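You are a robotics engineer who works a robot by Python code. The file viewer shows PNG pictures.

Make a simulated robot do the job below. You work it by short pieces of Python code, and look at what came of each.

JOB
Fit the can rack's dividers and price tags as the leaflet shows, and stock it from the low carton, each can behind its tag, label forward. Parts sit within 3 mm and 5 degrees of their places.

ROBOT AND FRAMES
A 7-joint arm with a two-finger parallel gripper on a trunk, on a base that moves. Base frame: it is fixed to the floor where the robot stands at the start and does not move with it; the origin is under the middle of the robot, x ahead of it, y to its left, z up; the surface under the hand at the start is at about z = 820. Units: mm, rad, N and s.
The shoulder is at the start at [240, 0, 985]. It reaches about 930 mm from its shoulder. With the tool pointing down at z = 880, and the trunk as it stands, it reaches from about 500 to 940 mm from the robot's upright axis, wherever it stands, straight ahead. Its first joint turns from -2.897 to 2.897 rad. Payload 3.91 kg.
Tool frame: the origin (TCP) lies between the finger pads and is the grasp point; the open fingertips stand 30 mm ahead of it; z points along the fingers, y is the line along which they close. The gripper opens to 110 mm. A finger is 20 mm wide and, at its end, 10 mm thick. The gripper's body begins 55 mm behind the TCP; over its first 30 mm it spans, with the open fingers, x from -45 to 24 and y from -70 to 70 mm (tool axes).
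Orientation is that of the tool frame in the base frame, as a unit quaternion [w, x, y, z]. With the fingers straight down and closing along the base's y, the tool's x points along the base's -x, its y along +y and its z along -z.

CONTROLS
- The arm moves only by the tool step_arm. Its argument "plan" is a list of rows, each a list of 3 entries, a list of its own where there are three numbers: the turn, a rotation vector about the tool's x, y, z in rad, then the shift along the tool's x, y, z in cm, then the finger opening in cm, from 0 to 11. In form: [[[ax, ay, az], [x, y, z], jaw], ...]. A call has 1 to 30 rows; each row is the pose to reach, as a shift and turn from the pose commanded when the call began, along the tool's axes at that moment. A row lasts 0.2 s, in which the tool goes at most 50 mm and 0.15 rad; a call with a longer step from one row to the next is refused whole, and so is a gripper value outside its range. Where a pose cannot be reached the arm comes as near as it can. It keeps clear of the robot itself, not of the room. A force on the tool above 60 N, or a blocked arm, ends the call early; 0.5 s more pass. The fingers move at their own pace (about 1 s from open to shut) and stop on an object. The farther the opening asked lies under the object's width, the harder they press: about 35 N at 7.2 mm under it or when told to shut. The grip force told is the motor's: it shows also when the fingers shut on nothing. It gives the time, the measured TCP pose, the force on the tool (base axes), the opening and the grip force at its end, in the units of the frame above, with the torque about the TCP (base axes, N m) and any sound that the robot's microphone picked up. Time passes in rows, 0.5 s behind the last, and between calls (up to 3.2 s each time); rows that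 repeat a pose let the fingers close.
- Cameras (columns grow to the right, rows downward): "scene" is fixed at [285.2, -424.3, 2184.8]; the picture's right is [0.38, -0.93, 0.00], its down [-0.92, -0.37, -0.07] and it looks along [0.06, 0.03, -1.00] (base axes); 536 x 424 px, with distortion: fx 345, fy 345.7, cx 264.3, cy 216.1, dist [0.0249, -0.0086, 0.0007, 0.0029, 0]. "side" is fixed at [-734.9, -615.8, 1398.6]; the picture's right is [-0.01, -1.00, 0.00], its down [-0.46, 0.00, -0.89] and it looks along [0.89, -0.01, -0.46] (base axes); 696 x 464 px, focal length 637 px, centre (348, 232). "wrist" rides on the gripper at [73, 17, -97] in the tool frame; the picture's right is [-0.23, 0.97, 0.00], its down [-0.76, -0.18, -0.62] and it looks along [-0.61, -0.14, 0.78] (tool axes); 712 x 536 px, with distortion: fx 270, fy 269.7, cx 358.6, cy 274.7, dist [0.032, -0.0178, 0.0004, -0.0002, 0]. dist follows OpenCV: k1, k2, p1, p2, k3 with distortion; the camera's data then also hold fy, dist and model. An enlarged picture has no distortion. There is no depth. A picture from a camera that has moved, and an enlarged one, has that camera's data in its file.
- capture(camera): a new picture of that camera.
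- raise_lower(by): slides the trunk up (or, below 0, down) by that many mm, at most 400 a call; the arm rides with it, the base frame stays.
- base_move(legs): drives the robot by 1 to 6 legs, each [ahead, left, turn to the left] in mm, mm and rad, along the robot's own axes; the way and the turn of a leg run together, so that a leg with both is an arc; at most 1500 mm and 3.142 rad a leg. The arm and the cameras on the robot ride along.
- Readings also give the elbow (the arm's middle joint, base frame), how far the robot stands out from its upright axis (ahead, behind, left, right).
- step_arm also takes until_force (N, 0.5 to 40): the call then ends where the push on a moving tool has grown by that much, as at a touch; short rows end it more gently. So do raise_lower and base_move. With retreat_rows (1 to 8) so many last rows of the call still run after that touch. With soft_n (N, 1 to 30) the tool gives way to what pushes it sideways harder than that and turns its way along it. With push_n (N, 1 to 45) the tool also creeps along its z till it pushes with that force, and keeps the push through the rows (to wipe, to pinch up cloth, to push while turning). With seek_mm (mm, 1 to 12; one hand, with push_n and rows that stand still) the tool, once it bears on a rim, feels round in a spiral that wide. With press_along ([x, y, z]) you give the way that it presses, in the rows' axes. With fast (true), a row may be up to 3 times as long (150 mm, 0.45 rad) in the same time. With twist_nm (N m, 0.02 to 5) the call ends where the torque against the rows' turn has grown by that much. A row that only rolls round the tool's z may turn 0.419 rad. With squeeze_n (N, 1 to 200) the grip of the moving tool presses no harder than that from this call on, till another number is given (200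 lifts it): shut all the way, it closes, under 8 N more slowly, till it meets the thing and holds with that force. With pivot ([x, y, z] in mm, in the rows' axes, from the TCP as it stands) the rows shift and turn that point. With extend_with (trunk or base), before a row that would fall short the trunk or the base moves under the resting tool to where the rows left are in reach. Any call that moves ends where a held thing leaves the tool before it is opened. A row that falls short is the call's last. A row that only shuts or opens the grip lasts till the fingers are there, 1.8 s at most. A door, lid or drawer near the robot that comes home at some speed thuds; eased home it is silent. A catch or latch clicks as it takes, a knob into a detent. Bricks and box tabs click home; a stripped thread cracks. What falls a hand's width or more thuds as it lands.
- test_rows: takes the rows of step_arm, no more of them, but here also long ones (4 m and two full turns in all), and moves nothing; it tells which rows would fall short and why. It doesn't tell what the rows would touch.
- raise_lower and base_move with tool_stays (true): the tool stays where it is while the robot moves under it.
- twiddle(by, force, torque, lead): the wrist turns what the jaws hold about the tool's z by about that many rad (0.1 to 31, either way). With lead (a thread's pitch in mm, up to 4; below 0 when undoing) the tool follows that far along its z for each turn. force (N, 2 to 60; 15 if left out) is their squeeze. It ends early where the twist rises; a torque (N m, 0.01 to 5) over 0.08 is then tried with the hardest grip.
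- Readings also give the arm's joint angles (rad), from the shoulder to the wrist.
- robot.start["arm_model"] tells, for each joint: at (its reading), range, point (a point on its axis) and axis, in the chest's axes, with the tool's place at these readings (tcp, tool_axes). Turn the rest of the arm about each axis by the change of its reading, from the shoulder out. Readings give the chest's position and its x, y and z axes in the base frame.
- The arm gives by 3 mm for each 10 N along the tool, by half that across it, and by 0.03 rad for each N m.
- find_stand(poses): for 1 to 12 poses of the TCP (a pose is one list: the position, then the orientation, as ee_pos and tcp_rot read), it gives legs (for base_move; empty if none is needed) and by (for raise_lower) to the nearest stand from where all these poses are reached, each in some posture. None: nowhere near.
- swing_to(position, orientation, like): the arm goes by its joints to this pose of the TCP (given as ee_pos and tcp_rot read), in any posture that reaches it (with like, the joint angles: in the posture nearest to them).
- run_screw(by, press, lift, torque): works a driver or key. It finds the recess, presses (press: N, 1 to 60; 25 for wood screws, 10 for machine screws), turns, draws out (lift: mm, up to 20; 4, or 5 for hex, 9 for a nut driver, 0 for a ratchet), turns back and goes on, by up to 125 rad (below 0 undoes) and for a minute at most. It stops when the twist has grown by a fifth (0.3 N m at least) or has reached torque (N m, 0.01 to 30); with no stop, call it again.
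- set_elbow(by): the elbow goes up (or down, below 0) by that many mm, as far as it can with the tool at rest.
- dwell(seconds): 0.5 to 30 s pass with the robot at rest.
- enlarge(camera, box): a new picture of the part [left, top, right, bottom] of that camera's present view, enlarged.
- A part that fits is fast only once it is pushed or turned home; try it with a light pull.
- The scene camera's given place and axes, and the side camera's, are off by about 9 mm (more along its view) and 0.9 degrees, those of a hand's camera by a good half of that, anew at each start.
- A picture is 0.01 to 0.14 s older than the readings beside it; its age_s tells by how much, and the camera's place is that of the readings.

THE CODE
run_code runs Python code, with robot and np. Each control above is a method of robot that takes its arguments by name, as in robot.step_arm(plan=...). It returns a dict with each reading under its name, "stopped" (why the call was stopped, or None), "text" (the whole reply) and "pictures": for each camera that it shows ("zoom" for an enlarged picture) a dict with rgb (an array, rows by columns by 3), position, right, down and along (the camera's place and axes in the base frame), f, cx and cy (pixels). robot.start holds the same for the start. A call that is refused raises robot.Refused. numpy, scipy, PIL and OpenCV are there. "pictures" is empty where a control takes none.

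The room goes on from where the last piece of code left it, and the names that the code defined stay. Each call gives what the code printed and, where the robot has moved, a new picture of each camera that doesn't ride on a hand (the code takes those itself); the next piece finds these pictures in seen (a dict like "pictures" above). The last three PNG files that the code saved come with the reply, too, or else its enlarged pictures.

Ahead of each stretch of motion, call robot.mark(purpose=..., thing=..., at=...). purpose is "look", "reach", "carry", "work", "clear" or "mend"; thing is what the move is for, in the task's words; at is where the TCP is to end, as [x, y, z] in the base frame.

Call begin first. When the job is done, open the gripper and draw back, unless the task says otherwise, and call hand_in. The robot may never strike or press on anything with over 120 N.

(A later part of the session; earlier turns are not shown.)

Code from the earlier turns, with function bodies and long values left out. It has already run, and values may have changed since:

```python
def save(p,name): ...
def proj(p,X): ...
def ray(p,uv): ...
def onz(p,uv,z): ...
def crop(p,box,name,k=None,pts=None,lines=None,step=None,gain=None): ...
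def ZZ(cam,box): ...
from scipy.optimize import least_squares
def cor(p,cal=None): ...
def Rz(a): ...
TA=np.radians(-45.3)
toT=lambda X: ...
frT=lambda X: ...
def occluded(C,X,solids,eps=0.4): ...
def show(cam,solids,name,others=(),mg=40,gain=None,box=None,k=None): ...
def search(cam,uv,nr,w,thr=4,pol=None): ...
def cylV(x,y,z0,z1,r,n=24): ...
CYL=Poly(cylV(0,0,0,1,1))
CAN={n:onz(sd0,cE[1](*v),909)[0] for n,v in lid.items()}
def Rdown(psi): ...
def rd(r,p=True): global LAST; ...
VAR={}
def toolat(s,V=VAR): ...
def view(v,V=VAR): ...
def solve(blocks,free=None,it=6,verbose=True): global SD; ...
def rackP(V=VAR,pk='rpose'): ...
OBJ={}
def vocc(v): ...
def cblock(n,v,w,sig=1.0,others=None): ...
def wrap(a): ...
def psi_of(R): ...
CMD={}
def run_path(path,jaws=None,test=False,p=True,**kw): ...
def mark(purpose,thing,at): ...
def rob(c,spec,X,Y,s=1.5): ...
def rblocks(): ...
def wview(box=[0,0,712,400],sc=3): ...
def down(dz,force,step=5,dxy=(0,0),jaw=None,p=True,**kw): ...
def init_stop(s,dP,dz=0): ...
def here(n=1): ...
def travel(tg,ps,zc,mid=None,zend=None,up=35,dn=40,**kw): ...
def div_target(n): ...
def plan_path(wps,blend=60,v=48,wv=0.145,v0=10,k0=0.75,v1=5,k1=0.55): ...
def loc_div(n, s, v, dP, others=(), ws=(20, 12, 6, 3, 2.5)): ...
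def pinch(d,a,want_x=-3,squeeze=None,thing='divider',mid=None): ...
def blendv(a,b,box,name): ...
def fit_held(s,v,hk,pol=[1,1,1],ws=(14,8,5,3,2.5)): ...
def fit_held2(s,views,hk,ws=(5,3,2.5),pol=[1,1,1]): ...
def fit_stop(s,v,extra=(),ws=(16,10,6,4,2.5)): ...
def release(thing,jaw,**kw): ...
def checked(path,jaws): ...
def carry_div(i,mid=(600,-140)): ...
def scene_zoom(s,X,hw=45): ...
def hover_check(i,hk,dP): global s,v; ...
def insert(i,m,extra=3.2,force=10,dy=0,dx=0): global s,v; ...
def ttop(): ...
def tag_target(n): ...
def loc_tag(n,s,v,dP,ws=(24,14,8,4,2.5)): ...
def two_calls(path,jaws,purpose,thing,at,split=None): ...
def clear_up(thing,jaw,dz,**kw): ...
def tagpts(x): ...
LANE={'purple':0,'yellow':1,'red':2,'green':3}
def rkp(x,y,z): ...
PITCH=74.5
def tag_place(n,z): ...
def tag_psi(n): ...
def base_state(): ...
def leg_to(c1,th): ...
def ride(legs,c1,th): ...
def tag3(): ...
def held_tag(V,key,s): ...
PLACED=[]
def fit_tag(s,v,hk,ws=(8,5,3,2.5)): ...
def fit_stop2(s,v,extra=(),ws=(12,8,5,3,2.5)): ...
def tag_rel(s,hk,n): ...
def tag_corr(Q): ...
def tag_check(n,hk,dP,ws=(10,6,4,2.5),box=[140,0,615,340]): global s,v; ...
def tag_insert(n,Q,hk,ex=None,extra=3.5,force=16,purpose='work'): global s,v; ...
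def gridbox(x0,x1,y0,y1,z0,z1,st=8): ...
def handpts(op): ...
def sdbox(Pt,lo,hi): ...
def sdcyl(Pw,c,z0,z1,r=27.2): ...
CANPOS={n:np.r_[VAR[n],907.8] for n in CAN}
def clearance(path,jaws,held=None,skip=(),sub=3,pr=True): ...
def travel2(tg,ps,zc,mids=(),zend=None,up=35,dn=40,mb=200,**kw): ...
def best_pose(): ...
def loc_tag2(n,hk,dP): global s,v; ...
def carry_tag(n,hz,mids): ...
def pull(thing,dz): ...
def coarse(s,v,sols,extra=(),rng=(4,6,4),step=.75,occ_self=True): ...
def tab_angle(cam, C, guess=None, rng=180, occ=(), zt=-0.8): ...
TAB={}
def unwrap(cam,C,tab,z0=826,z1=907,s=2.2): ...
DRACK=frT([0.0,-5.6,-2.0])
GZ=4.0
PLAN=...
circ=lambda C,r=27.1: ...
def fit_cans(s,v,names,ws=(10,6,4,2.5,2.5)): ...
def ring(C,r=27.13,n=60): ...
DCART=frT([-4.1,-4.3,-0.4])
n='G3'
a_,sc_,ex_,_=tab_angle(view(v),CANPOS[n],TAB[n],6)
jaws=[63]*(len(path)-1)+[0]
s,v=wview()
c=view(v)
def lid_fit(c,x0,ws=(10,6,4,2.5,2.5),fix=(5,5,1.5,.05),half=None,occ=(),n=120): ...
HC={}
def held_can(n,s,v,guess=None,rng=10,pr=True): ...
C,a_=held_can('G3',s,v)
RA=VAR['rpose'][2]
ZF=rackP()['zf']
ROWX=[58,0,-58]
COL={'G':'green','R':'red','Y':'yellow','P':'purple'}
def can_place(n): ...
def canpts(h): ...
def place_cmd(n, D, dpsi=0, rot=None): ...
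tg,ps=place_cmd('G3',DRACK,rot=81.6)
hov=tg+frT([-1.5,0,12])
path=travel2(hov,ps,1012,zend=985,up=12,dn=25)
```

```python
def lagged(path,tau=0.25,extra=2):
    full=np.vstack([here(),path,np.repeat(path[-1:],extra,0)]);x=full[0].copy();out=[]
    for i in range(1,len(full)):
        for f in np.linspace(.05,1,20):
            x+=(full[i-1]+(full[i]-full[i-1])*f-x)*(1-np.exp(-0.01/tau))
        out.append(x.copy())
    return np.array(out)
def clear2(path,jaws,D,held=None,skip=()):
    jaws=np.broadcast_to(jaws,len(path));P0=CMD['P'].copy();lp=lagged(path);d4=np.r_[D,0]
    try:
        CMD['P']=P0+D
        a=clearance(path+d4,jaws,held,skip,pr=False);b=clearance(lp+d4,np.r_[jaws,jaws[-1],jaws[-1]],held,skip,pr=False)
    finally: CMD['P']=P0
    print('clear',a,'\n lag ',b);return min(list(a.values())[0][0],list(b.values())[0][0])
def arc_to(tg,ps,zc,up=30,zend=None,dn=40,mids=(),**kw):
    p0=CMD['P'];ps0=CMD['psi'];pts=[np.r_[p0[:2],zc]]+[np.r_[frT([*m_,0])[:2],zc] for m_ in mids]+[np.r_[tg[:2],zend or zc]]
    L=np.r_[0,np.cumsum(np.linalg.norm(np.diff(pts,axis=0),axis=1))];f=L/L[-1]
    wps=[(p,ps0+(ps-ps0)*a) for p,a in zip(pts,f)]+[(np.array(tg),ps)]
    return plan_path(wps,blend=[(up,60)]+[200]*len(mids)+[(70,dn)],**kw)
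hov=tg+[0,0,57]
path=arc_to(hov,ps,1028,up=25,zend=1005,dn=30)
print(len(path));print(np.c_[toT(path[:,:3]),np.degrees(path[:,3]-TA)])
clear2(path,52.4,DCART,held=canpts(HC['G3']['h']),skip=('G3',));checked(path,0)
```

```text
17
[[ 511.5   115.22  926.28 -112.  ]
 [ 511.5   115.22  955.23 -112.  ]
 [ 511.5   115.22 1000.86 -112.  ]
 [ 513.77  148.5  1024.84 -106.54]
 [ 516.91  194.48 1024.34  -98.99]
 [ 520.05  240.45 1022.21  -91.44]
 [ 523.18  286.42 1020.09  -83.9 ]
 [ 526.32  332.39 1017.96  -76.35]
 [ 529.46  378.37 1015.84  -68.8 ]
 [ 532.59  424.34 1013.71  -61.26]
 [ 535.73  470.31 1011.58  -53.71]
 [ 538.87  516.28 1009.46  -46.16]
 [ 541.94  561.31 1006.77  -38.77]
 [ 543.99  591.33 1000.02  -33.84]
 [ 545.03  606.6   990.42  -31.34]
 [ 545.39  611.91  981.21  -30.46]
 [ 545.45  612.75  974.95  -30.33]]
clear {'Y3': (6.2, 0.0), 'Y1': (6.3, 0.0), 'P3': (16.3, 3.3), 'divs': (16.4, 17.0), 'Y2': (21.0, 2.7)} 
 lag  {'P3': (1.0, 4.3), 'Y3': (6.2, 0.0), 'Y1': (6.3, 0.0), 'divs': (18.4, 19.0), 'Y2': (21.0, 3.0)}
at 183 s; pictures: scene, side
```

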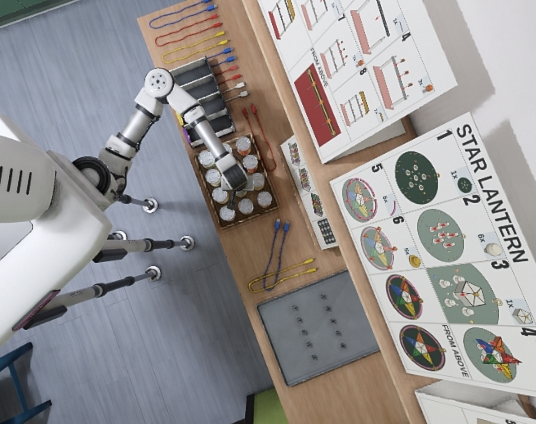

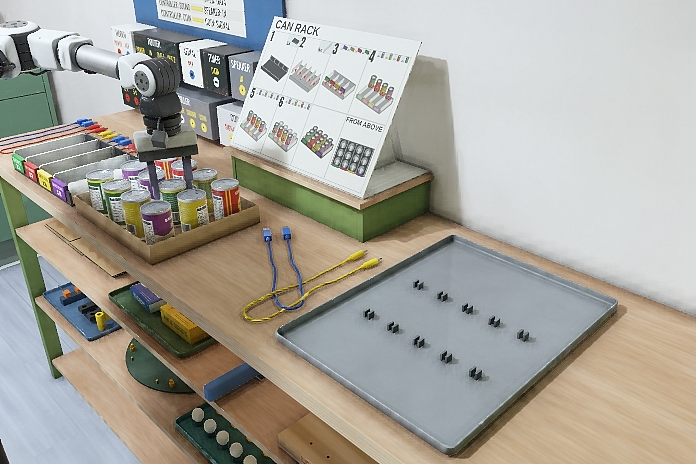

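```python
def plan2(wps,blend,slow=(),v=48,wv=0.145,v0=10,k0=0.75,v1=5,k1=0.55):
    W=[np.r_[CMD['P'],CMD['psi']]]+[np.r_[p,a] for p,a in wps];pts=[W[0]];mid={}
    for i in range(1,len(W)-1):
        a,b,c=W[i-1],W[i],W[i+1];la=np.linalg.norm((b-a)[:3])+1e-9;lc=np.linalg.norm((c-b)[:3])+1e-9
        bi,bo=blend[i-1] if isinstance(blend[i-1],tuple) else (blend[i-1],)*2
        A=b+(a-b)*min(bi/la,1 if i==1 else .5);C=b+(c-b)*min(bo/lc,1 if i==len(W)-2 else .5);mid[i]=len(pts)+10
        for t in np.linspace(0,1,30): pts.append((1-t)**2*A+2*t*(1-t)*b+t*t*C)
    pts.append(W[-1]);pts=np.array(pts);d=np.diff(pts,axis=0)
    s=np.r_[0,np.cumsum(np.maximum(np.linalg.norm(d[:,:3],axis=1),np.abs(d[:,3])/wv*v))];L=s[-1]
    g=np.linspace(0,L,2000);sp=np.minimum(v,np.minimum(v0+k0*g,v1+k1*(L-g)))
    for i,vm in slow: sp=np.minimum(sp,vm+0.5*np.abs(g-s[mid[i]]))
    T=np.r_[0,np.cumsum(np.diff(g)/((sp[1:]+sp[:-1])/2))]
    n=int(np.ceil(T[-1]));ss=np.interp(np.arange(1,n+1)/n*T[-1],T,g)
    return np.stack([np.interp(ss,s,pts[:,j]) for j in range(4)],1)
def arc_to(tg,ps,zc,up=30,zend=None,dn=40,mids=(),vc=22,pre=0,**kw):
    p0=CMD['P'];ps0=CMD['psi'];pts=[np.r_[p0[:2],zc]]+[np.r_[frT([*m_,0])[:2],zc] for m_ in mids]+[np.r_[tg[:2],zend or zc]]
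    L=np.r_[0,np.cumsum(np.linalg.norm(np.diff(pts,axis=0),axis=1))];f=pre+(1-pre)*L/L[-1]
    wps=[(p,ps0+(ps-ps0)*a) for p,a in zip(pts,f)]+[(np.array(tg),ps)]
    return plan2(wps,[(up,60)]+[200]*len(mids)+[(70,dn)],slow=[(1,vc)],**kw)
path=arc_to(hov,ps,1028,up=25,zend=1005,dn=30)
print(len(path));print(np.c_[toT(path[:7,:3]),np.degrees(path[:7,3]-TA)])
m_=clear2(path,52.4,DCART,held=canpts(HC['G3']['h']),skip=('G3',));checked(path,0)
assert m_>5
mark('carry','green can',can_place('G3')+[0,0,GZ+1])
r=run_path(path,0)
del CANPOS['G3']
def can_occ(skip=None): return [(CYL,cylV(*CANPOS[m][:2],826,CANPOS[m][2]+.5,27.3)) for m in CANPOS if m!=skip]
def heldcyl(n,s):
    P,R=toolat(s);C=P+R@HC[n]['h'];return (CYL,cylV(C[0],C[1],C[2]-82,C[2]+.5,27.5))
s,v=wview();init_stop(s,DRACK)
held_can('G3',s,v)
coarse(s,v,OBJ['rack']['f'](VAR)+OBJ['divs']['f'](VAR),[heldcyl('G3',s)]+PLACED,rng=(4,4,3),step=1)
fit_stop2(s,v,[heldcyl('G3',s)],ws=(5,3,2.5))
c=view(v);c['occ']=vocc(v)+[heldcyl('G3',s)]+PLACED
show(c,OBJ['rack']['f'](VAR)+OBJ['divs']['f'](VAR),'a.png',box=[0,0,3000,3000]);
```

```text
18
[[ 511.5   115.22  926.27 -112.  ]
 [ 511.5   115.22  955.2  -112.  ]
 [ 511.5   115.22  995.58 -112.  ]
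 [ 512.11  124.18 1018.18 -110.53]
 [ 513.98  151.5  1025.09 -106.04]
 [ 516.92  194.7  1024.33  -98.95]
 [ 520.06  240.65 1022.2   -91.41]]
clear {'Y3': (6.2, 0.0), 'Y1': (6.3, 0.0), 'divs': (16.4, 18.0), 'P3': (19.0, 3.3), 'Y2': (21.0, 3.0)} 
 lag  {'Y3': (6.2, 0.0), 'Y1': (6.3, 0.0), 'P3': (10.0, 4.7), 'divs': (18.4, 20.0), 'Y2': (21.0, 3.0)}
t 186.7 stop None T [545.53 609.42 974.3 ] psiT -30.48 tilt [-0.25  0.05] F_T [-0.42 -0.71 -1.5 ] tq_T [-0.01  0.01  0.  ] open 52.4 grip 27.0 
   q [-1.07  1.7   1.51  1.53  1.45  1.64  0.46] elbowT [ 183.67  600.74 1146.1 ] chestT [  20.25  210.26 1103.5 ] {}
   err_T [ 0.08 -3.33 -0.65] dpsi -0.15
    ["joints allow a turn about the tool's z of: [2.443, -3.665]"]
   cam-ee_T [0.76 0.09 0.06] drot [ 0.07  0.05 -0.02] fk-ee_T [-0.82  0.09 -1.3 ]
G3 in hand [0.03 0.13 4.8 ] res 0.23 n 99 tab-psi -149.8 tabT 179.7 score 4.1 [0.37 6.84 1.06]
coarse [ 2.98  0.    0.    0.    2.73 -1.    0.    0.  ] n 918
true-cmd [-0.5  -5.71 -2.24] rot [-0.02 -0.04 -0.03] sd [0.13 0.18 0.24]
at 187 s; pictures: scene, side, a.png
```

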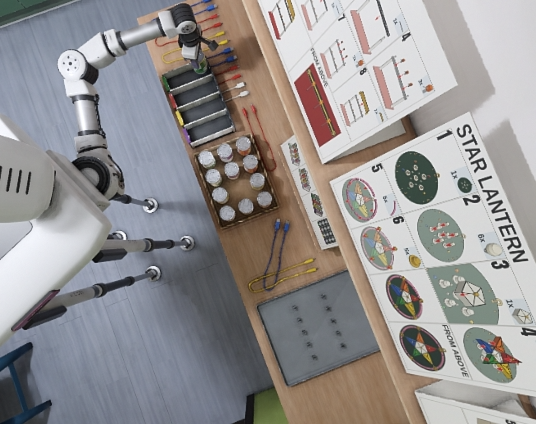

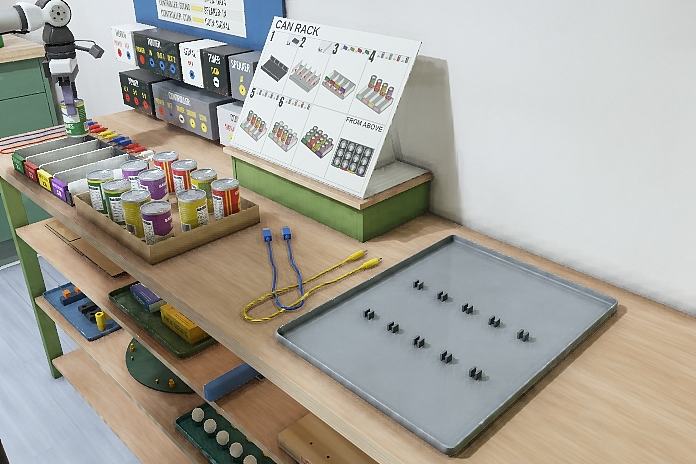

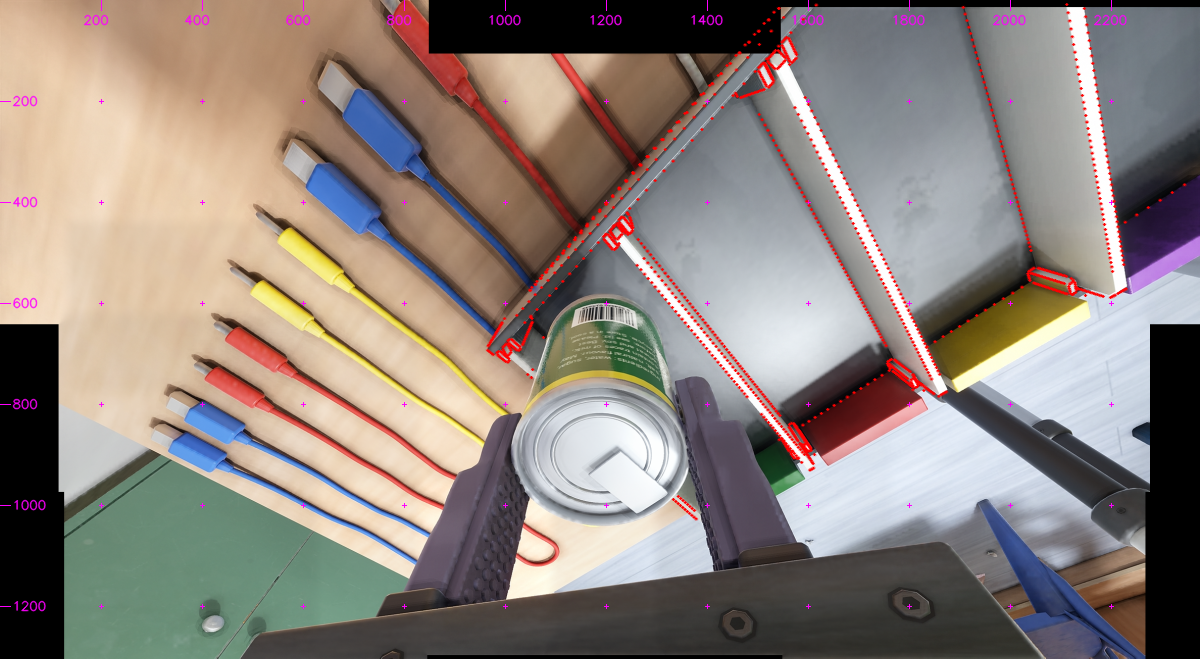

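```python
def Dnow(s): return toolat(s)[0]-CMD['P'],wrap(psi_of(toolat(s)[1])-CMD['psi'])
D,dps=Dnow(s)
tg,ps=place_cmd('G3',D,dps);print(toT(tg-CMD['P']),np.degrees(ps-CMD['psi']))
def drop_path(tg,ps,**kw):
    p0=CMD['P'];return plan2([(np.r_[tg[:2],p0[2]-9],ps),(tg,ps)],[(9,9)],**kw)
path=drop_path(tg+[0,0,4],ps);print(toT(path[:,:3]))
checked(path,0)
mark('carry','green can',can_place('G3')+[0,0,GZ+1])
r=run_path(path,0)
def rack_look(n,D,cs=False,name='a.png'):
    global s,v
    s,v=wview();init_stop(s,D)
    held_can(n,s,v);ex=[heldcyl(n,s)]
    if cs: coarse(s,v,OBJ['rack']['f'](VAR)+OBJ['divs']['f'](VAR),ex+PLACED+can_occ(),rng=(4,4,3),step=1)
    fit_stop2(s,v,ex,ws=(5,3,2.5) if cs else (8,5,3,2.5))
    C,a=held_can(n,s,v,pr=False);print('can - place (rack axes)',(C-can_place(n))@Rz(RA),'tab err %.1f'%np.degrees(wrap(a-RA-np.pi)))
    c=view(v);c['occ']=vocc(v)+ex+PLACED+can_occ()
    show(c,OBJ['rack']['f'](VAR)+OBJ['divs']['f'](VAR),name,box=[0,0,3000,3000])
rack_look('G3',D)
save(ZZ('side',[0,70,160,200]),'b.png')
```

```text
[  0.26   0.6  -57.16] 0.42451079124246077
[[545.67 613.26 963.94]
 [545.71 613.35 946.93]
 [545.71 613.35 934.7 ]
 [545.71 613.35 926.84]
 [545.71 613.35 921.79]]
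t 188.1 stop None T [544.89 609.49 920.3 ] psiT -30.00 tilt [-0.27  0.21] F_T [-0.42 -0.   -2.1 ] tq_T [ 0.   -0.01  0.  ] open 52.4 grip 26.9 
   q [-1.08  1.63  1.58  1.54  1.51  1.57  0.45] elbowT [ 185.86  601.95 1123.3 ] chestT [  20.25  210.26 1103.5 ] {}
   err_T [-0.81 -3.86 -1.49] dpsi -0.10
    ["joints allow a turn about the tool's z of: [2.443, -3.491]"]
   cam-ee_T [-0.18  1.28  1.1 ] drot [ 0.19  0.17 -0.01] fk-ee_T [-0.01  0.84 -0.87]
G3 in hand [-0.01  0.13  4.8 ] res 0.27 n 104 tab-psi -149.6 tabT -179.6 score 4.1 [0.34 6.82 1.03]
true-cmd [-0.86 -5.77 -2.49] rot [ 0.01 -0.15 -0.05] sd [0.07 0.09 0.19]
can - place (rack axes) [-0.36 -0.06  3.75] tab err 0.3
at 188 s; pictures: scene, side, a.png, b.png
```

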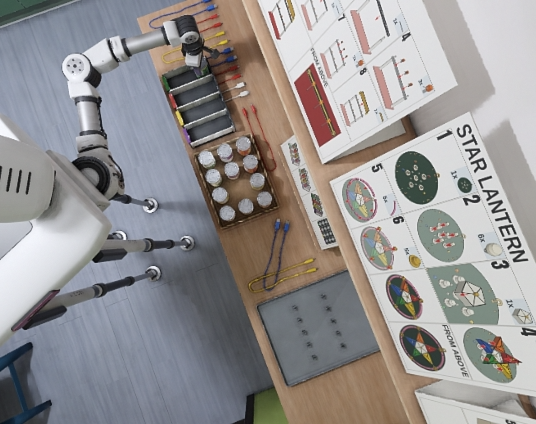

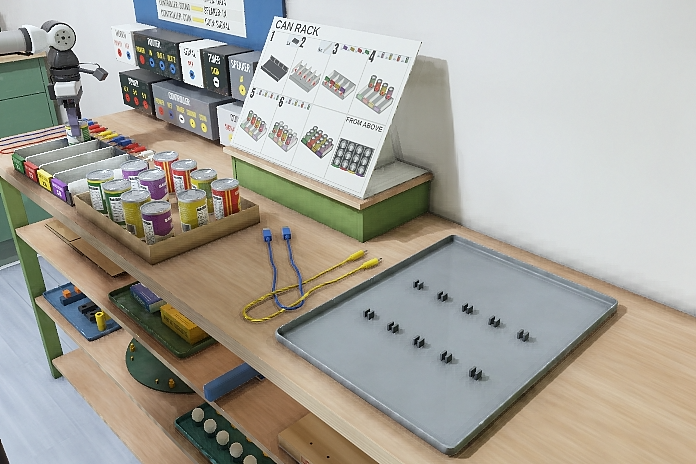

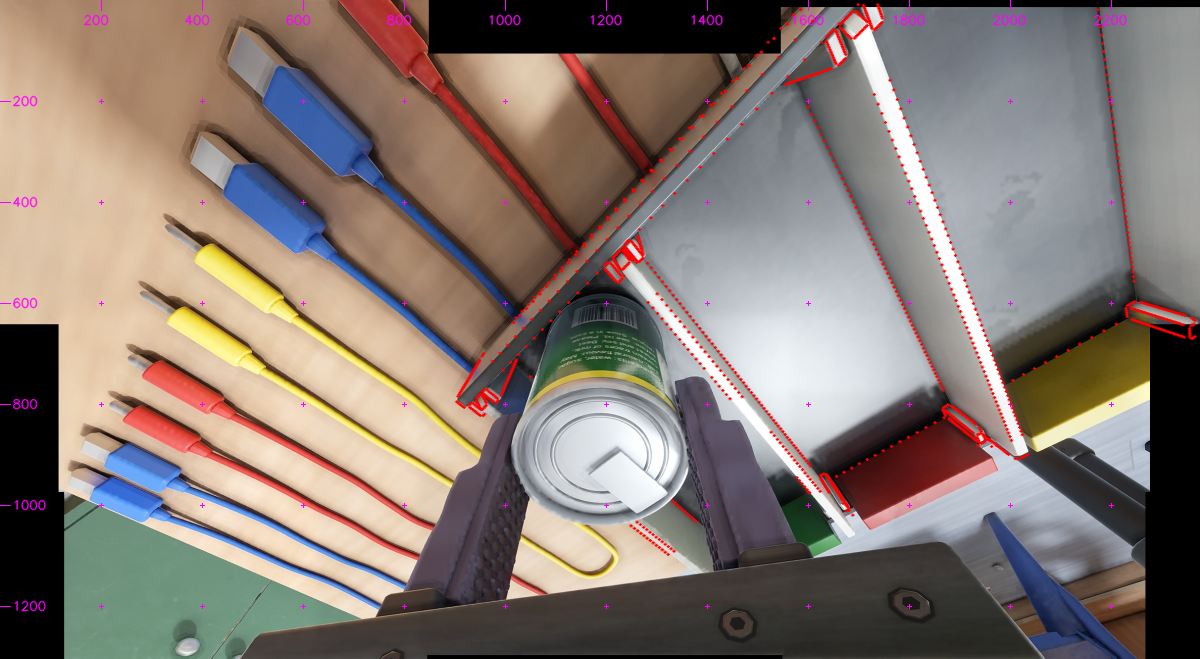

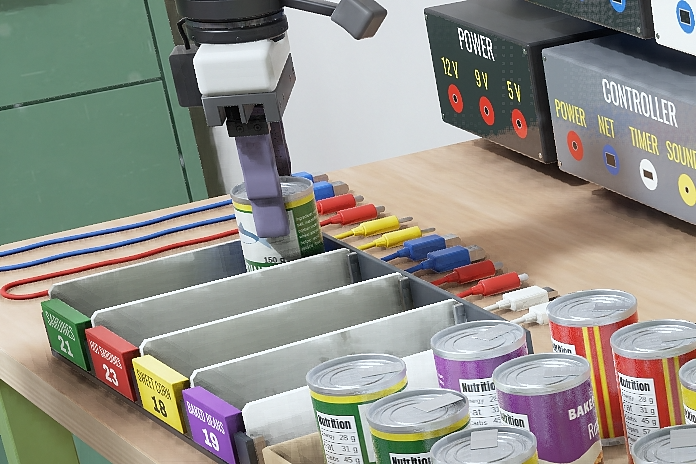

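```python
p1=CMD['P']+Rz(RA)@[0.35,0.05,-4.3]
path=np.array([np.r_[CMD['P']*.35+p1*.65,CMD['psi']],np.r_[p1,CMD['psi']]])
r=run_path(path,0)
D,_=Dnow(s) if False else (frT([-0.86,-5.77,-2.49]),0)
rack_look('G3',D)
```

```text
t 189.0 stop None T [545.32 608.92 916.5 ] psiT -30.00 tilt [-0.18  0.14] F_T [-0.56 -1.28 -0.4 ] tq_T [-0.01 -0.01  0.02] open 52.4 grip 27.1 
   q [-1.08  1.62  1.58  1.55  1.51  1.56  0.45] elbowT [ 183.87  603.07 1123.2 ] chestT [  20.18  210.19 1103.5 ] {}
   err_T [-0.74 -4.48 -0.99] dpsi -0.10
    ["joints allow a turn about the tool's z of: [2.443, -3.491]"]
   cam-ee_T [0.49 0.25 0.62] drot [ 0.04  0.03 -0.01] fk-ee_T [-0.42  0.84 -0.17]
G3 in hand [0.05 0.14 4.71] res 0.26 n 108 tab-psi -149.6 tabT -179.6 score 4.1 [0.35 6.83 1.03]
true-cmd [-1.11 -6.35 -1.61] rot [ 0.01 -0.15 -0.05] sd [0.07 0.09 0.18]
can - place (rack axes) [-0.22 -0.62  0.42] tab err 0.3
at 189 s; pictures: scene, side, a.png
```

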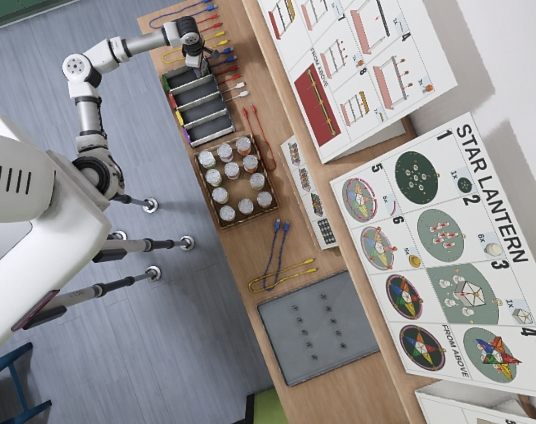

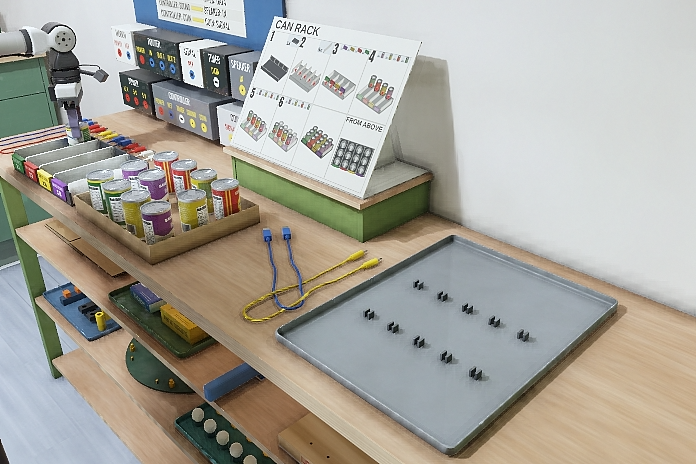

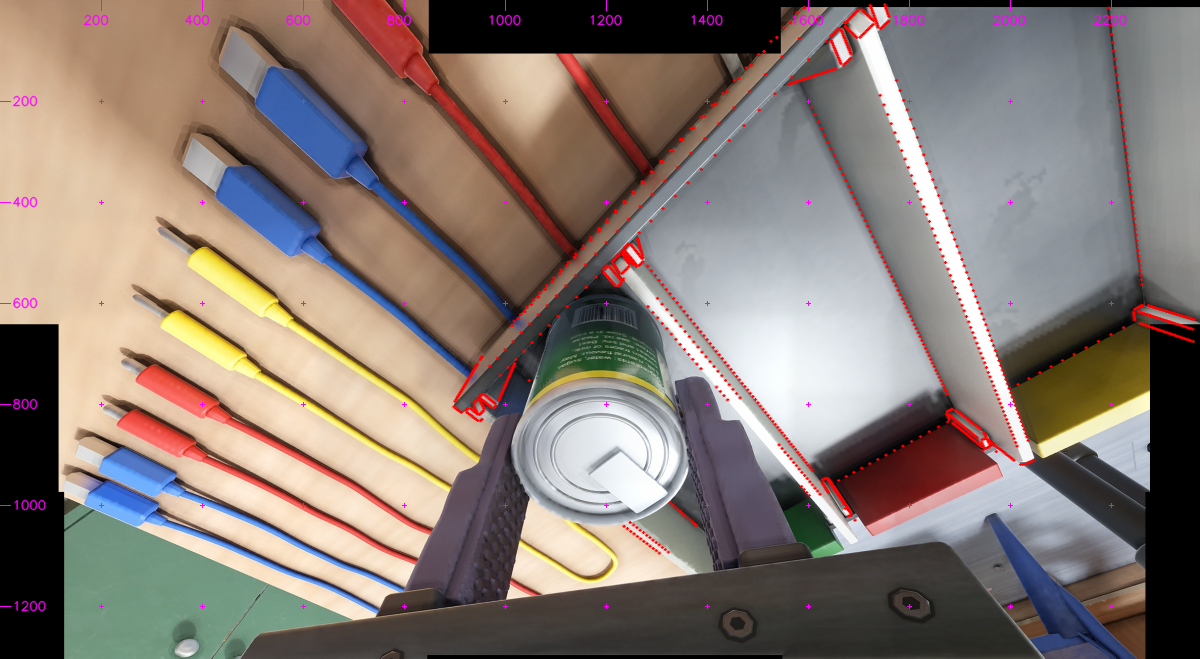

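```python
def can_place(n):
    i=[p[0] for p in PLAN].index(n);return rkp(ROWX[i//4],(LANE[COL[n[0]]]-1.5)*PITCH,ZF+82.7)
DONE={}
def placed(n):
    C=HC[n]['C'].copy();CANPOS[n]=C;VAR[n][:]=C[:2];DONE[n]=(C,HC[n]['a']);TAB[n]=HC[n]['a']
def plan_next(prev,n,D,zc=978,jaw=63,mids=(),hz=37):
    ps=TA+np.radians(dict(PLAN)[n]);tg=CANPOS[n]+[0,0,GZ+hz]-D
    path=arc_to(tg,ps,zc,up=22,zend=tg[2]+22,dn=22,vc=24,mids=mids)
    m=clear2(np.vstack([here(),path]),jaw,D,held=np.zeros((0,3)),skip=(prev,));
    m2=clear2(np.vstack([here(),path]),jaw,D,held=np.zeros((0,3)),skip=[k for k in CANPOS if k!=prev]+['divs'])
    checked(np.vstack([here(),path]),jaw);print(len(path),'rows');return path,min(m,m2)
def go_next(prev,n,path,jaw=63):
    release(COL[prev[0]]+' can',jaw)
    mark('reach',COL[n[0]]+' can',CANPOS[n]+[0,0,GZ]);return run_path(path,jaw)
def carton_look(n,D,name='a.png'):
    global s,v
    s,v=wview();init_stop(s,D)
    names=[m for m in CANPOS if m not in DONE and np.hypot(*(CANPOS[m]-CANPOS[n])[:2])<125]
    fit_cans(s,v,names);c=view(v)
    x,e,k=lid_fit(c,np.r_[CANPOS[n],27.13],ws=(6,4,2.5,2.5),occ=vocc(v));a,sc,ex,_=tab_angle(c,x[:3],TAB[n],8)
    print(n,'lid - model',toT(x[:3]-CANPOS[n]),'res %.2f n %d'%(e,k),'tabT %.1f (was %.1f) score %.1f'%(np.degrees(wrap(a-TA)),np.degrees(wrap(TAB[n]-TA)),sc))
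    crop(c,[0,0,3000,3000],name,lines=[proj(c,ring(CANPOS[m])) for m in names]);return x[:3],a
placed('G3')
path,m_=plan_next('G3','R1',frT([-1.5,-4.5,-1]))
print(np.c_[toT(path[:,:3]),np.degrees(path[:,3]-TA)])
```

```text
clear {'R1': (11.8, 14.0), 'R2': (12.1, 14.0), 'divs': (14.0, 1.0), 'P2': (40.6, 10.7), 'P3': (43.1, 14.0)} 
 lag  {'R1': (12.7, 16.0), 'divs': (14.0, 1.0), 'R2': (14.3, 16.0), 'P2': (38.1, 12.3), 'P3': (44.3, 16.0)}
clear {'G3': (2.8, 2.0), 'leaflet': (67.5, 14.0), 'riser': (100.3, 14.0), 'wall': (203.5, 14.0)} 
 lag  {'G3': (2.8, 2.0), 'leaflet': (68.7, 16.0), 'riser': (101.0, 16.0), 'wall': (203.8, 16.0)}
13 rows
[[546.06 613.4  931.82 -29.9 ]
 [546.11 612.96 959.57 -29.88]
 [548.53 592.41 973.99 -28.71]
 [553.11 553.53 976.94 -26.5 ]
 [558.57 507.14 976.12 -23.86]
 [564.03 460.75 975.3  -21.22]
 [569.49 414.36 974.47 -18.58]
 [574.96 367.97 973.65 -15.95]
 [580.35 322.18 972.69 -13.34]
 [584.07 290.56 969.19 -11.55]
 [586.15 272.94 963.25 -10.54]
 [587.08 264.97 955.96 -10.09]
 [587.27 263.37 949.8  -10.  ]]
at 189 s; pictures: scene, side
```

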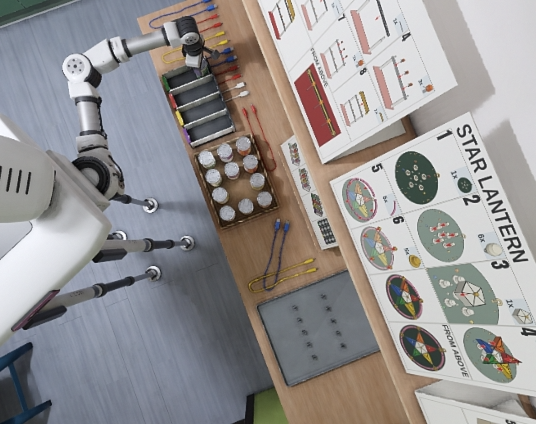

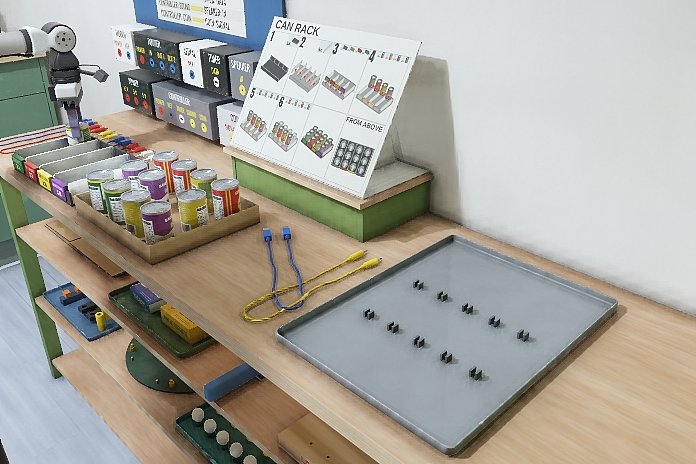

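```python
sc_c=cor(dict(seen['scene'],cam='scene'),VAR);sd_c=cor(dict(seen['side'],cam='side'),VAR)
for z in (1200,1300,1400,1500,1600): print(z,toT(onz(sc_c,np.array([[236,10.],[296,150],[400,400]]),z)).round(0).tolist())
# POWER box front lower corners in side view, for X' planes
for uv in ([124,106.],[148,115.],[216,146.],[148,90.],[126,24],[230,54]):
    d=ray(sd_c,np.array([uv]))[0];o=sd_c['position']
    print(uv,[toT(o+d*((X-toT(o)[0])/toT(d)[0])).round(0).tolist() for X in (700,750,800,850)])
save(ZZ('side',[90,0,330,160]),'a.png');save(ZZ('scene',[160,0,400,190]),'b.png')
```

```text
1200 [[699.0, 561.0, 1200.0], [705.0, 102.0, 1200.0], [702.0, -657.0, 1200.0]]
1300 [[680.0, 495.0, 1300.0], [685.0, 82.0, 1300.0], [683.0, -601.0, 1300.0]]
1400 [[661.0, 429.0, 1400.0], [666.0, 62.0, 1400.0], [664.0, -545.0, 1400.0]]
1500 [[642.0, 362.0, 1500.0], [646.0, 42.0, 1500.0], [644.0, -488.0, 1500.0]]
1600 [[623.0, 296.0, 1600.0], [627.0, 22.0, 1600.0], [625.0, -432.0, 1600.0]]
[124, 106.0] [[700.0, 656.0, 915.0], [750.0, 760.0, 884.0], [800.0, 865.0, 853.0], [850.0, 969.0, 822.0]]
[148, 115.0] [[700.0, 531.0, 917.0], [750.0, 627.0, 885.0], [800.0, 723.0, 854.0], [850.0, 819.0, 823.0]]
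[216, 146.0] [[700.0, 234.0, 906.0], [750.0, 310.0, 874.0], [800.0, 387.0, 842.0], [850.0, 464.0, 810.0]]
[148, 90.0] [[700.0, 511.0, 985.0], [750.0, 606.0, 958.0], [800.0, 700.0, 931.0], [850.0, 795.0, 905.0]]
[126, 24] [[700.0, 570.0, 1137.0], [750.0, 669.0, 1120.0], [800.0, 768.0, 1103.0], [850.0, 866.0, 1086.0]]
[230, 54] [[700.0, 146.0, 1125.0], [750.0, 217.0, 1107.0], [800.0, 289.0, 1089.0], [850.0, 360.0, 1071.0]]
at 189 s; pictures: a.png, b.png
```

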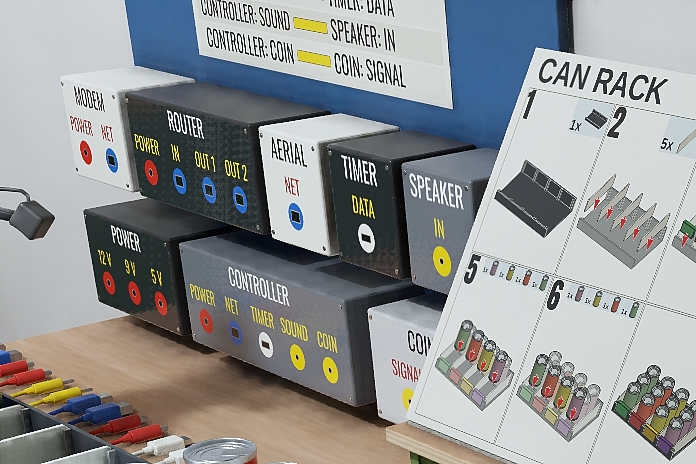

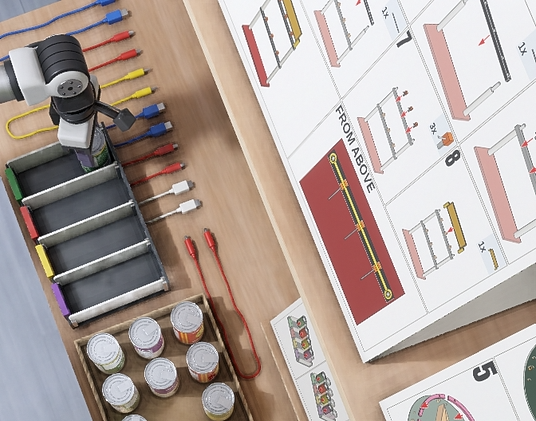

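```python
r=go_next('G3','R1',path)
C,a_=carton_look('R1',frT([-1.5,-4.5,-1]))
save(ZZ('side',[20,90,140,180]),'b.png')
```

```text
['mean force: [-0.01, 0.2, -0.33]', "joints allow a turn about the tool's z of: [2.443, -3.491]"]
t 193.4 stop None T [585.48 259.25 950.9 ] psiT -10.39 tilt [-0.46 -0.14] F_T [-0.14 -0.42  0.9 ] tq_T [ 0.01 -0.01  0.03] open 63.2 grip 0.0 
   q [-0.59  1.76  1.56  1.9   1.39  1.52 -0.73] elbowT [ 336.19  522.27 1166.3 ] chestT [  20.46  210.62 1100.3 ] {}
   err_T [-1.79 -4.11  1.1 ] dpsi -0.39
    ["joints allow a turn about the tool's z of: [3.665, -2.269]"]
   cam-ee_T [ 0.99 -1.06  0.25] drot [-0.11 -0.12  0.03] fk-ee_T [ 0.67  0.36 -1.05]
true-cmd [-1.73 -6.07  0.72] rot [-0.02 -0.15 -0.01] sd [0.06 0.08 0.07]
R1 lid - model [-0.15  0.08 -0.19] res 0.09 n 114 tabT -40.5 (was -40.9) score 2.1
at 193 s; pictures: scene, side, a.png, b.png
```

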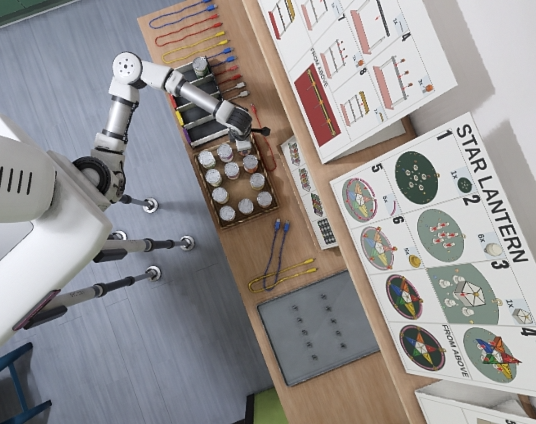

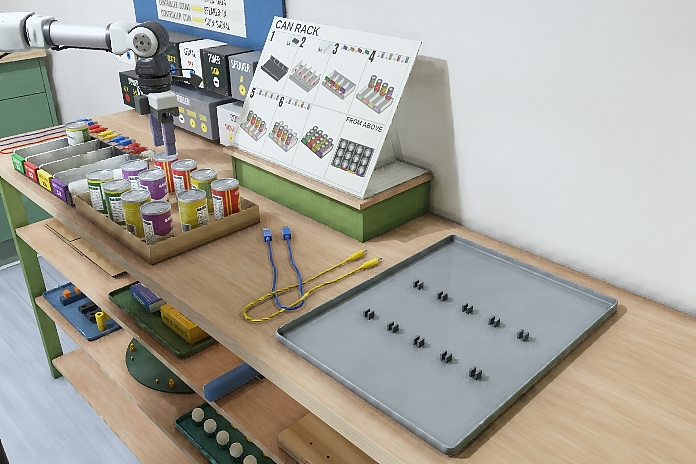

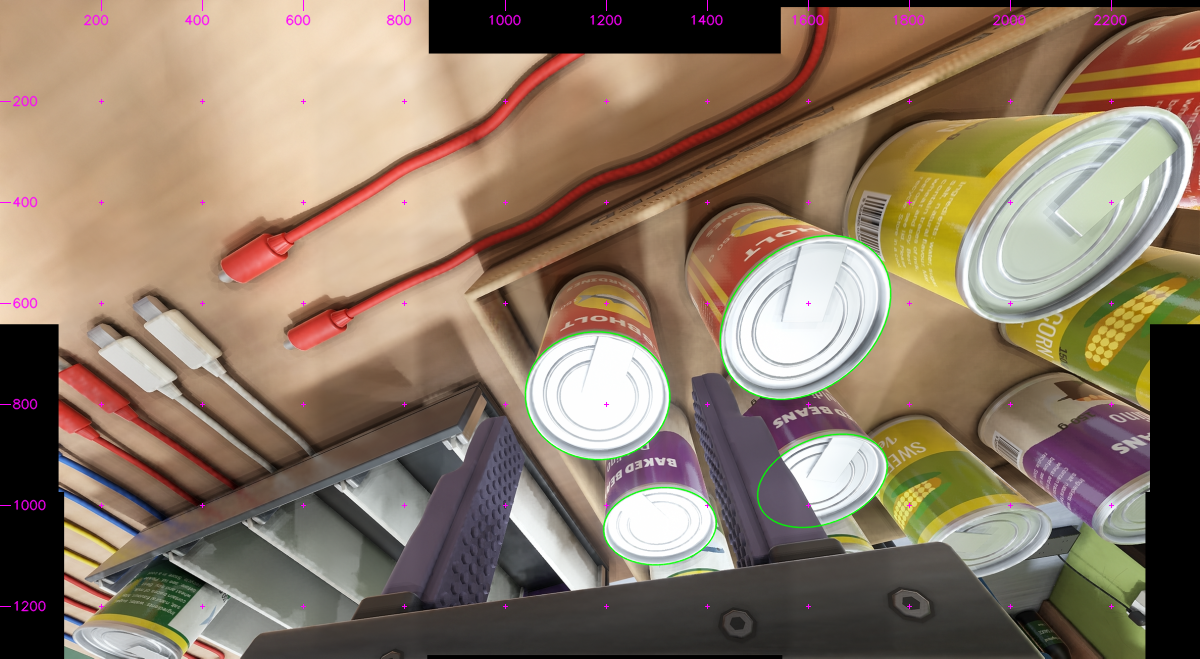

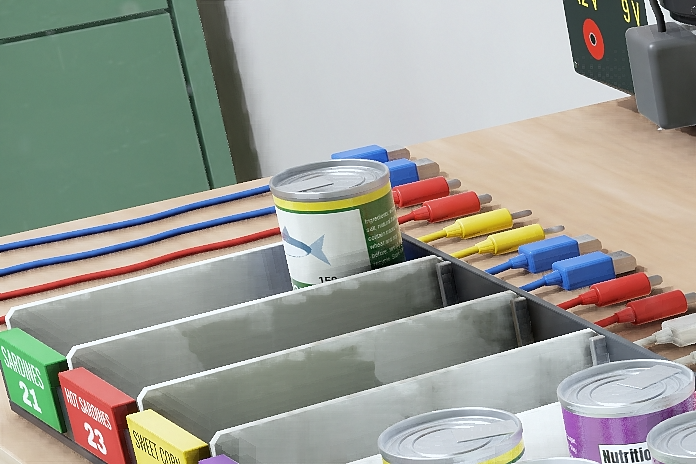

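```python
DL=[]
def grasp(n,C,a,dz=0.3):
    global s,v
    D,dps=Dnow(s);TAB[n]=a;tg=np.r_[C[:2],907.8]+[0,0,GZ-dz]-D
    path=drop_path(tg,CMD['psi']);path=np.vstack([path,path[-1:]]);jaws=[63]*(len(path)-1)+[0]
    m=clear2(path[:-1],63,D);assert m>2,m
    checked(path,jaws);mark('reach',COL[n[0]]+' can',CANPOS[n]+[0,0,GZ])
    r=run_path(path,jaws,squeeze_n=28);assert not r['stopped'] and 50<r['opening']<55
    s,v=wview();init_stop(s,D)
    names=[m for m in CANPOS if m!=n and m not in DONE and np.hypot(*(CANPOS[m]-CANPOS[n])[:2])<125]
    if names: fit_cans(s,v,names)
    C,a=held_can(n,s,v);c=view(v)
    crop(c,[0,0,3000,3000],'a.png',k=.35,lines=[proj(c,ring(CANPOS[m])) for m in names]+[proj(c,ring(C))]);return Dnow(s)[0]
def plan_carry(n,rot,D0,D1,hz,zc=1028,zend=None,mids=(),**kw):
    tg,ps=place_cmd(n,D1,rot=rot);hov=tg+[0,0,hz]
    path=arc_to(hov,ps,zc,up=25,zend=zend or max(hov[2]+22,1005),dn=25,mids=mids,**kw)
    print(len(path),'rows to',toT(hov),'psiT %.1f'%np.degrees(ps-TA))
    m=clear2(path,52.4,D0,held=canpts(HC[n]['h']),skip=(n,));checked(path,0);return path,m
def carry(n,path):
    mark('carry',COL[n[0]]+' can',can_place(n)+[0,0,GZ+1]);r=run_path(path,0);del CANPOS[n];return r
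D=grasp('R1',C,a_)
path,m_=plan_carry('R1',-139.1,D,frT([-1,-5.5,-2]),57)
print(np.c_[toT(path[:,:3]),np.degrees(path[:,3]-TA)])
```

```text
clear {'R2': (3.7, 4.0), 'R1': (4.2, 1.3), 'P3': (36.6, 4.0), 'P2': (39.0, 4.0), 'divs': (44.5, 4.0)} 
 lag  {'R1': (3.8, 2.0), 'R2': (4.5, 2.0), 'P3': (36.8, 6.0), 'P2': (39.2, 6.0), 'divs': (44.9, 6.0)}
t 195.8 stop None T [584.82 262.57 911.3 ] psiT -10.39 tilt [-0.46 -0.14] F_T [-0.28 -0.43 -0.6 ] tq_T [0.02 0.02 0.  ] open 52.3 grip 27.5 
   q [-0.59  1.71  1.63  1.91  1.45  1.47 -0.73] elbowT [ 339.42  526.67 1149.4 ] chestT [  20.39  210.54 1100.3 ] {}
   err_T [-2.54 -2.44  0.52] dpsi -0.39
    ["joints allow a turn about the tool's z of: [3.665, -2.269]"]
   cam-ee_T [ 1.74 -0.65  1.69] drot [-0.04 -0.01 -0.06] fk-ee_T [ 1.11 -0.23  0.16]
true-cmd [ 0.05 -4.07  3.29] rot [-0.1   0.02  0.04] sd [0.18 0.12 0.18]
R1 in hand [-0.93 -0.23  5.63] res 0.36 n 107 tab-psi -28.5 tabT -38.8 score 2.0 [-0.02  6.93  2.99]
24 rows to [545.38 538.28 975.78] psiT -151.4
clear {'R2': (8.8, 0.0), 'G3': (18.2, 24.0), 'divs': (20.1, 24.0), 'P2': (22.2, 2.7), 'P3': (42.7, 0.0)} 
 lag  {'R2': (8.8, 0.0), 'G3': (18.9, 26.0), 'P2': (21.6, 4.3), 'divs': (21.9, 26.0), 'P3': (42.7, 0.0)}
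[[ 587.36  265.01  925.35  -10.  ]
 [ 587.36  265.01  955.83  -10.  ]
 [ 587.36  265.01  999.19  -10.  ]
 [ 586.28  272.05 1016.69  -13.64]
 [ 584.84  281.42 1021.01  -18.49]
 [ 582.6   296.02 1023.49  -26.05]
 [ 580.17  311.82 1023.75  -34.23]
 [ 577.74  327.62 1022.73  -42.41]
 [ 575.31  343.43 1021.4   -50.59]
 [ 572.89  359.23 1020.07  -58.76]
 [ 570.46  375.04 1018.74  -66.94]
 [ 568.03  390.84 1017.41  -75.12]
 [ 565.6   406.65 1016.08  -83.3 ]
 [ 563.17  422.45 1014.75  -91.48]
 [ 560.75  438.26 1013.42  -99.66]
 [ 558.32  454.06 1012.09 -107.84]
 [ 555.89  469.87 1010.75 -116.02]
 [ 553.46  485.67 1009.02 -124.2 ]
 [ 551.03  501.48 1006.28 -132.38]
 [ 548.63  517.15 1001.79 -140.49]
 [ 546.92  528.24  996.28 -146.23]
 [ 545.93  534.69  990.37 -149.57]
 [ 545.41  538.1   982.31 -151.34]
 [ 545.38  538.28  975.78 -151.43]]
at 196 s; pictures: scene, side, a.png
```

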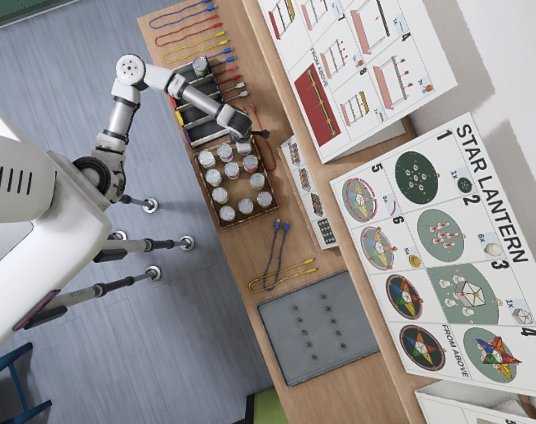

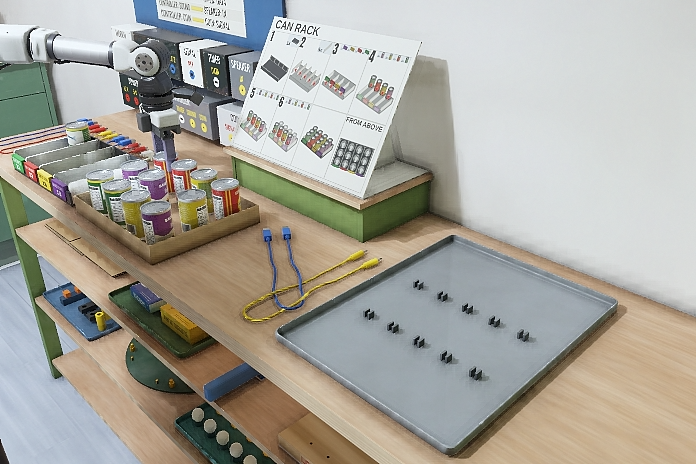

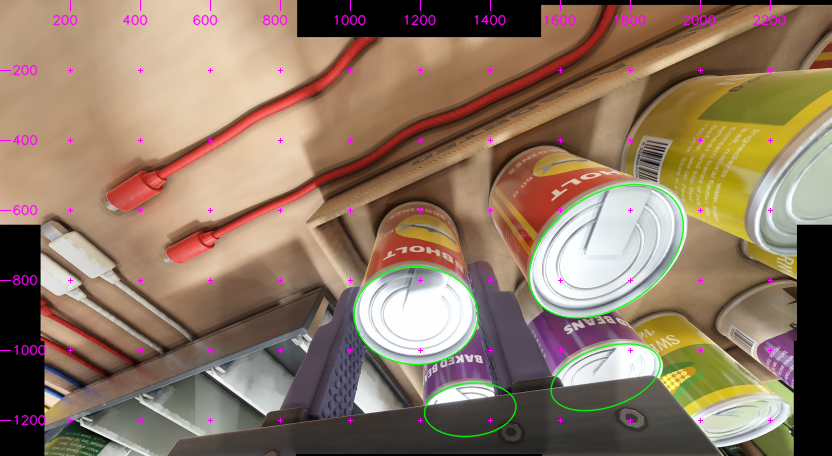

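```python
def arc2(tg,ps,zc,clear_z=28,**kw):
    dp=ps-CMD['psi']
    for vv in np.arange(48,10,-1.):
        path=arc_to(tg,CMD['psi'],zc,v=vv,**kw);i0=int(np.argmax(path[:,2]-CMD['P'][2]>clear_z))+1
        w=np.ones(len(path)-i0);w[0]=.7;w[-1]=.3;w[-2]=.75
        if abs(dp)/w.sum()<=0.148: break
    path[i0:,3]+=dp*np.cumsum(w)/w.sum();return path
def plan_carry(n,rot,D0,D1,hz,zc=1028,zend=None,mids=(),bias=(0,0),**kw):
    tg,ps=place_cmd(n,D1,rot=rot);hov=tg+Rz(RA)@[bias[0],bias[1],hz]
    path=arc2(hov,ps,zc,up=25,zend=zend or max(hov[2]+22,1005),dn=25,mids=mids,**kw)
    print(len(path),'rows to',toT(hov),'psiT %.1f'%np.degrees(ps-TA))
    m=clear2(path,52.4,D0,held=canpts(HC[n]['h']),skip=(n,));checked(path,0);return path,m
def plan_next(prev,n,D0,D1,zc=978,jaw=63,mids=(),hz=37,psi=None):
    ps=TA+np.radians(dict(PLAN)[n] if psi is None else psi);tg=CANPOS[n]+[0,0,GZ+hz]-D1
    path=arc2(tg,ps,zc,up=22,zend=tg[2]+22,dn=22,vc=24,mids=mids)
    m=clear2(np.vstack([here(),path]),jaw,D0,held=np.zeros((0,3)))
    checked(np.vstack([here(),path]),jaw);print(len(path),'rows');return path,m
HC['R1']['da']=np.radians(-29.7);HC['R1']['h']=np.array([-.6,0,5.2])
path,m_=plan_carry('R1',-139.1,frT([-1.5,-4,1]),frT([-1,-5.5,-2]),57,zc=1020)
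print(np.c_[toT(path[:,:3]),np.degrees(path[:,3]-TA)])
assert m_>4
r=carry('R1',path)
rack_look('R1',frT([-1,-5.5,-2]),cs=True)
```

```text
20 rows to [545.79 538.22 975.35] psiT -150.2
clear {'R2': (7.1, 0.0), 'divs': (17.9, 20.0), 'G3': (18.1, 20.0), 'P2': (20.6, 4.3), 'P3': (41.1, 0.0)} 
 lag  {'R2': (7.1, 0.0), 'G3': (19.2, 22.0), 'divs': (20.0, 22.0), 'P2': (20.3, 5.3), 'P3': (41.1, 0.0)}
[[ 587.36  265.01  924.87  -10.  ]
 [ 587.36  265.01  945.95  -10.  ]
 [ 587.36  265.01  967.11  -15.86]
 [ 587.36  265.01  988.26  -24.23]
 [ 586.5   270.65 1007.73  -32.6 ]
 [ 583.59  289.82 1015.52  -40.97]
 [ 580.42  310.65 1017.11  -49.34]
 [ 577.24  331.54 1016.35  -57.71]
 [ 574.06  352.43 1015.2   -66.08]
 [ 570.88  373.31 1014.05  -74.45]
 [ 567.71  394.19 1012.91  -82.82]
 [ 564.53  415.07 1011.76  -91.19]
 [ 561.35  435.95 1010.61  -99.56]
 [ 558.18  456.83 1009.47 -107.93]
 [ 555.    477.7  1008.22 -116.3 ]
 [ 551.84  498.46 1005.72 -124.67]
 [ 548.76  518.71 1000.57 -133.04]
 [ 546.47  533.78  991.29 -141.41]
 [ 545.8   538.14  981.69 -147.68]
 [ 545.79  538.22  975.35 -150.19]]
t 200.2 stop None T [544.44 534.81 974.4 ] psiT -150.57 tilt [0.24 0.08] F_T [-0.71 -0.   -2.9 ] tq_T [ 0.01  0.02 -0.03] open 52.3 grip 26.6 
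   q [-1.05  1.62  1.42  1.72  1.49  1.71  2.35] elbowT [ 193.01  601.07 1125.6 ] chestT [  20.74  211.04 1105.  ] {}
   err_T [-1.35 -3.41 -0.95] dpsi -0.38
    ["joints allow a turn about the tool's z of: [0.524, -5.411]"]
   cam-ee_T [ 0.64 -0.68  0.55] drot [0.02 0.27 0.08] fk-ee_T [-0.09  1.67  1.39]
R1 in hand [-2.12 -0.58  6.7 ] res 0.57 n 116 tab-psi -29.8 tabT 179.6 score 2.8 [0.48 7.06 2.85]
coarse [2.62 0.   0.   0.   2.58 1.   0.   0.  ] n 964
true-cmd [-0.88 -5.33 -2.27] rot [-0.01  0.01  0.08] sd [0.21 0.21 0.17]
can - place (rack axes) [ 1.76  0.37 55.21] tab err -0.4
at 200 s; pictures: scene, side, a.png
```

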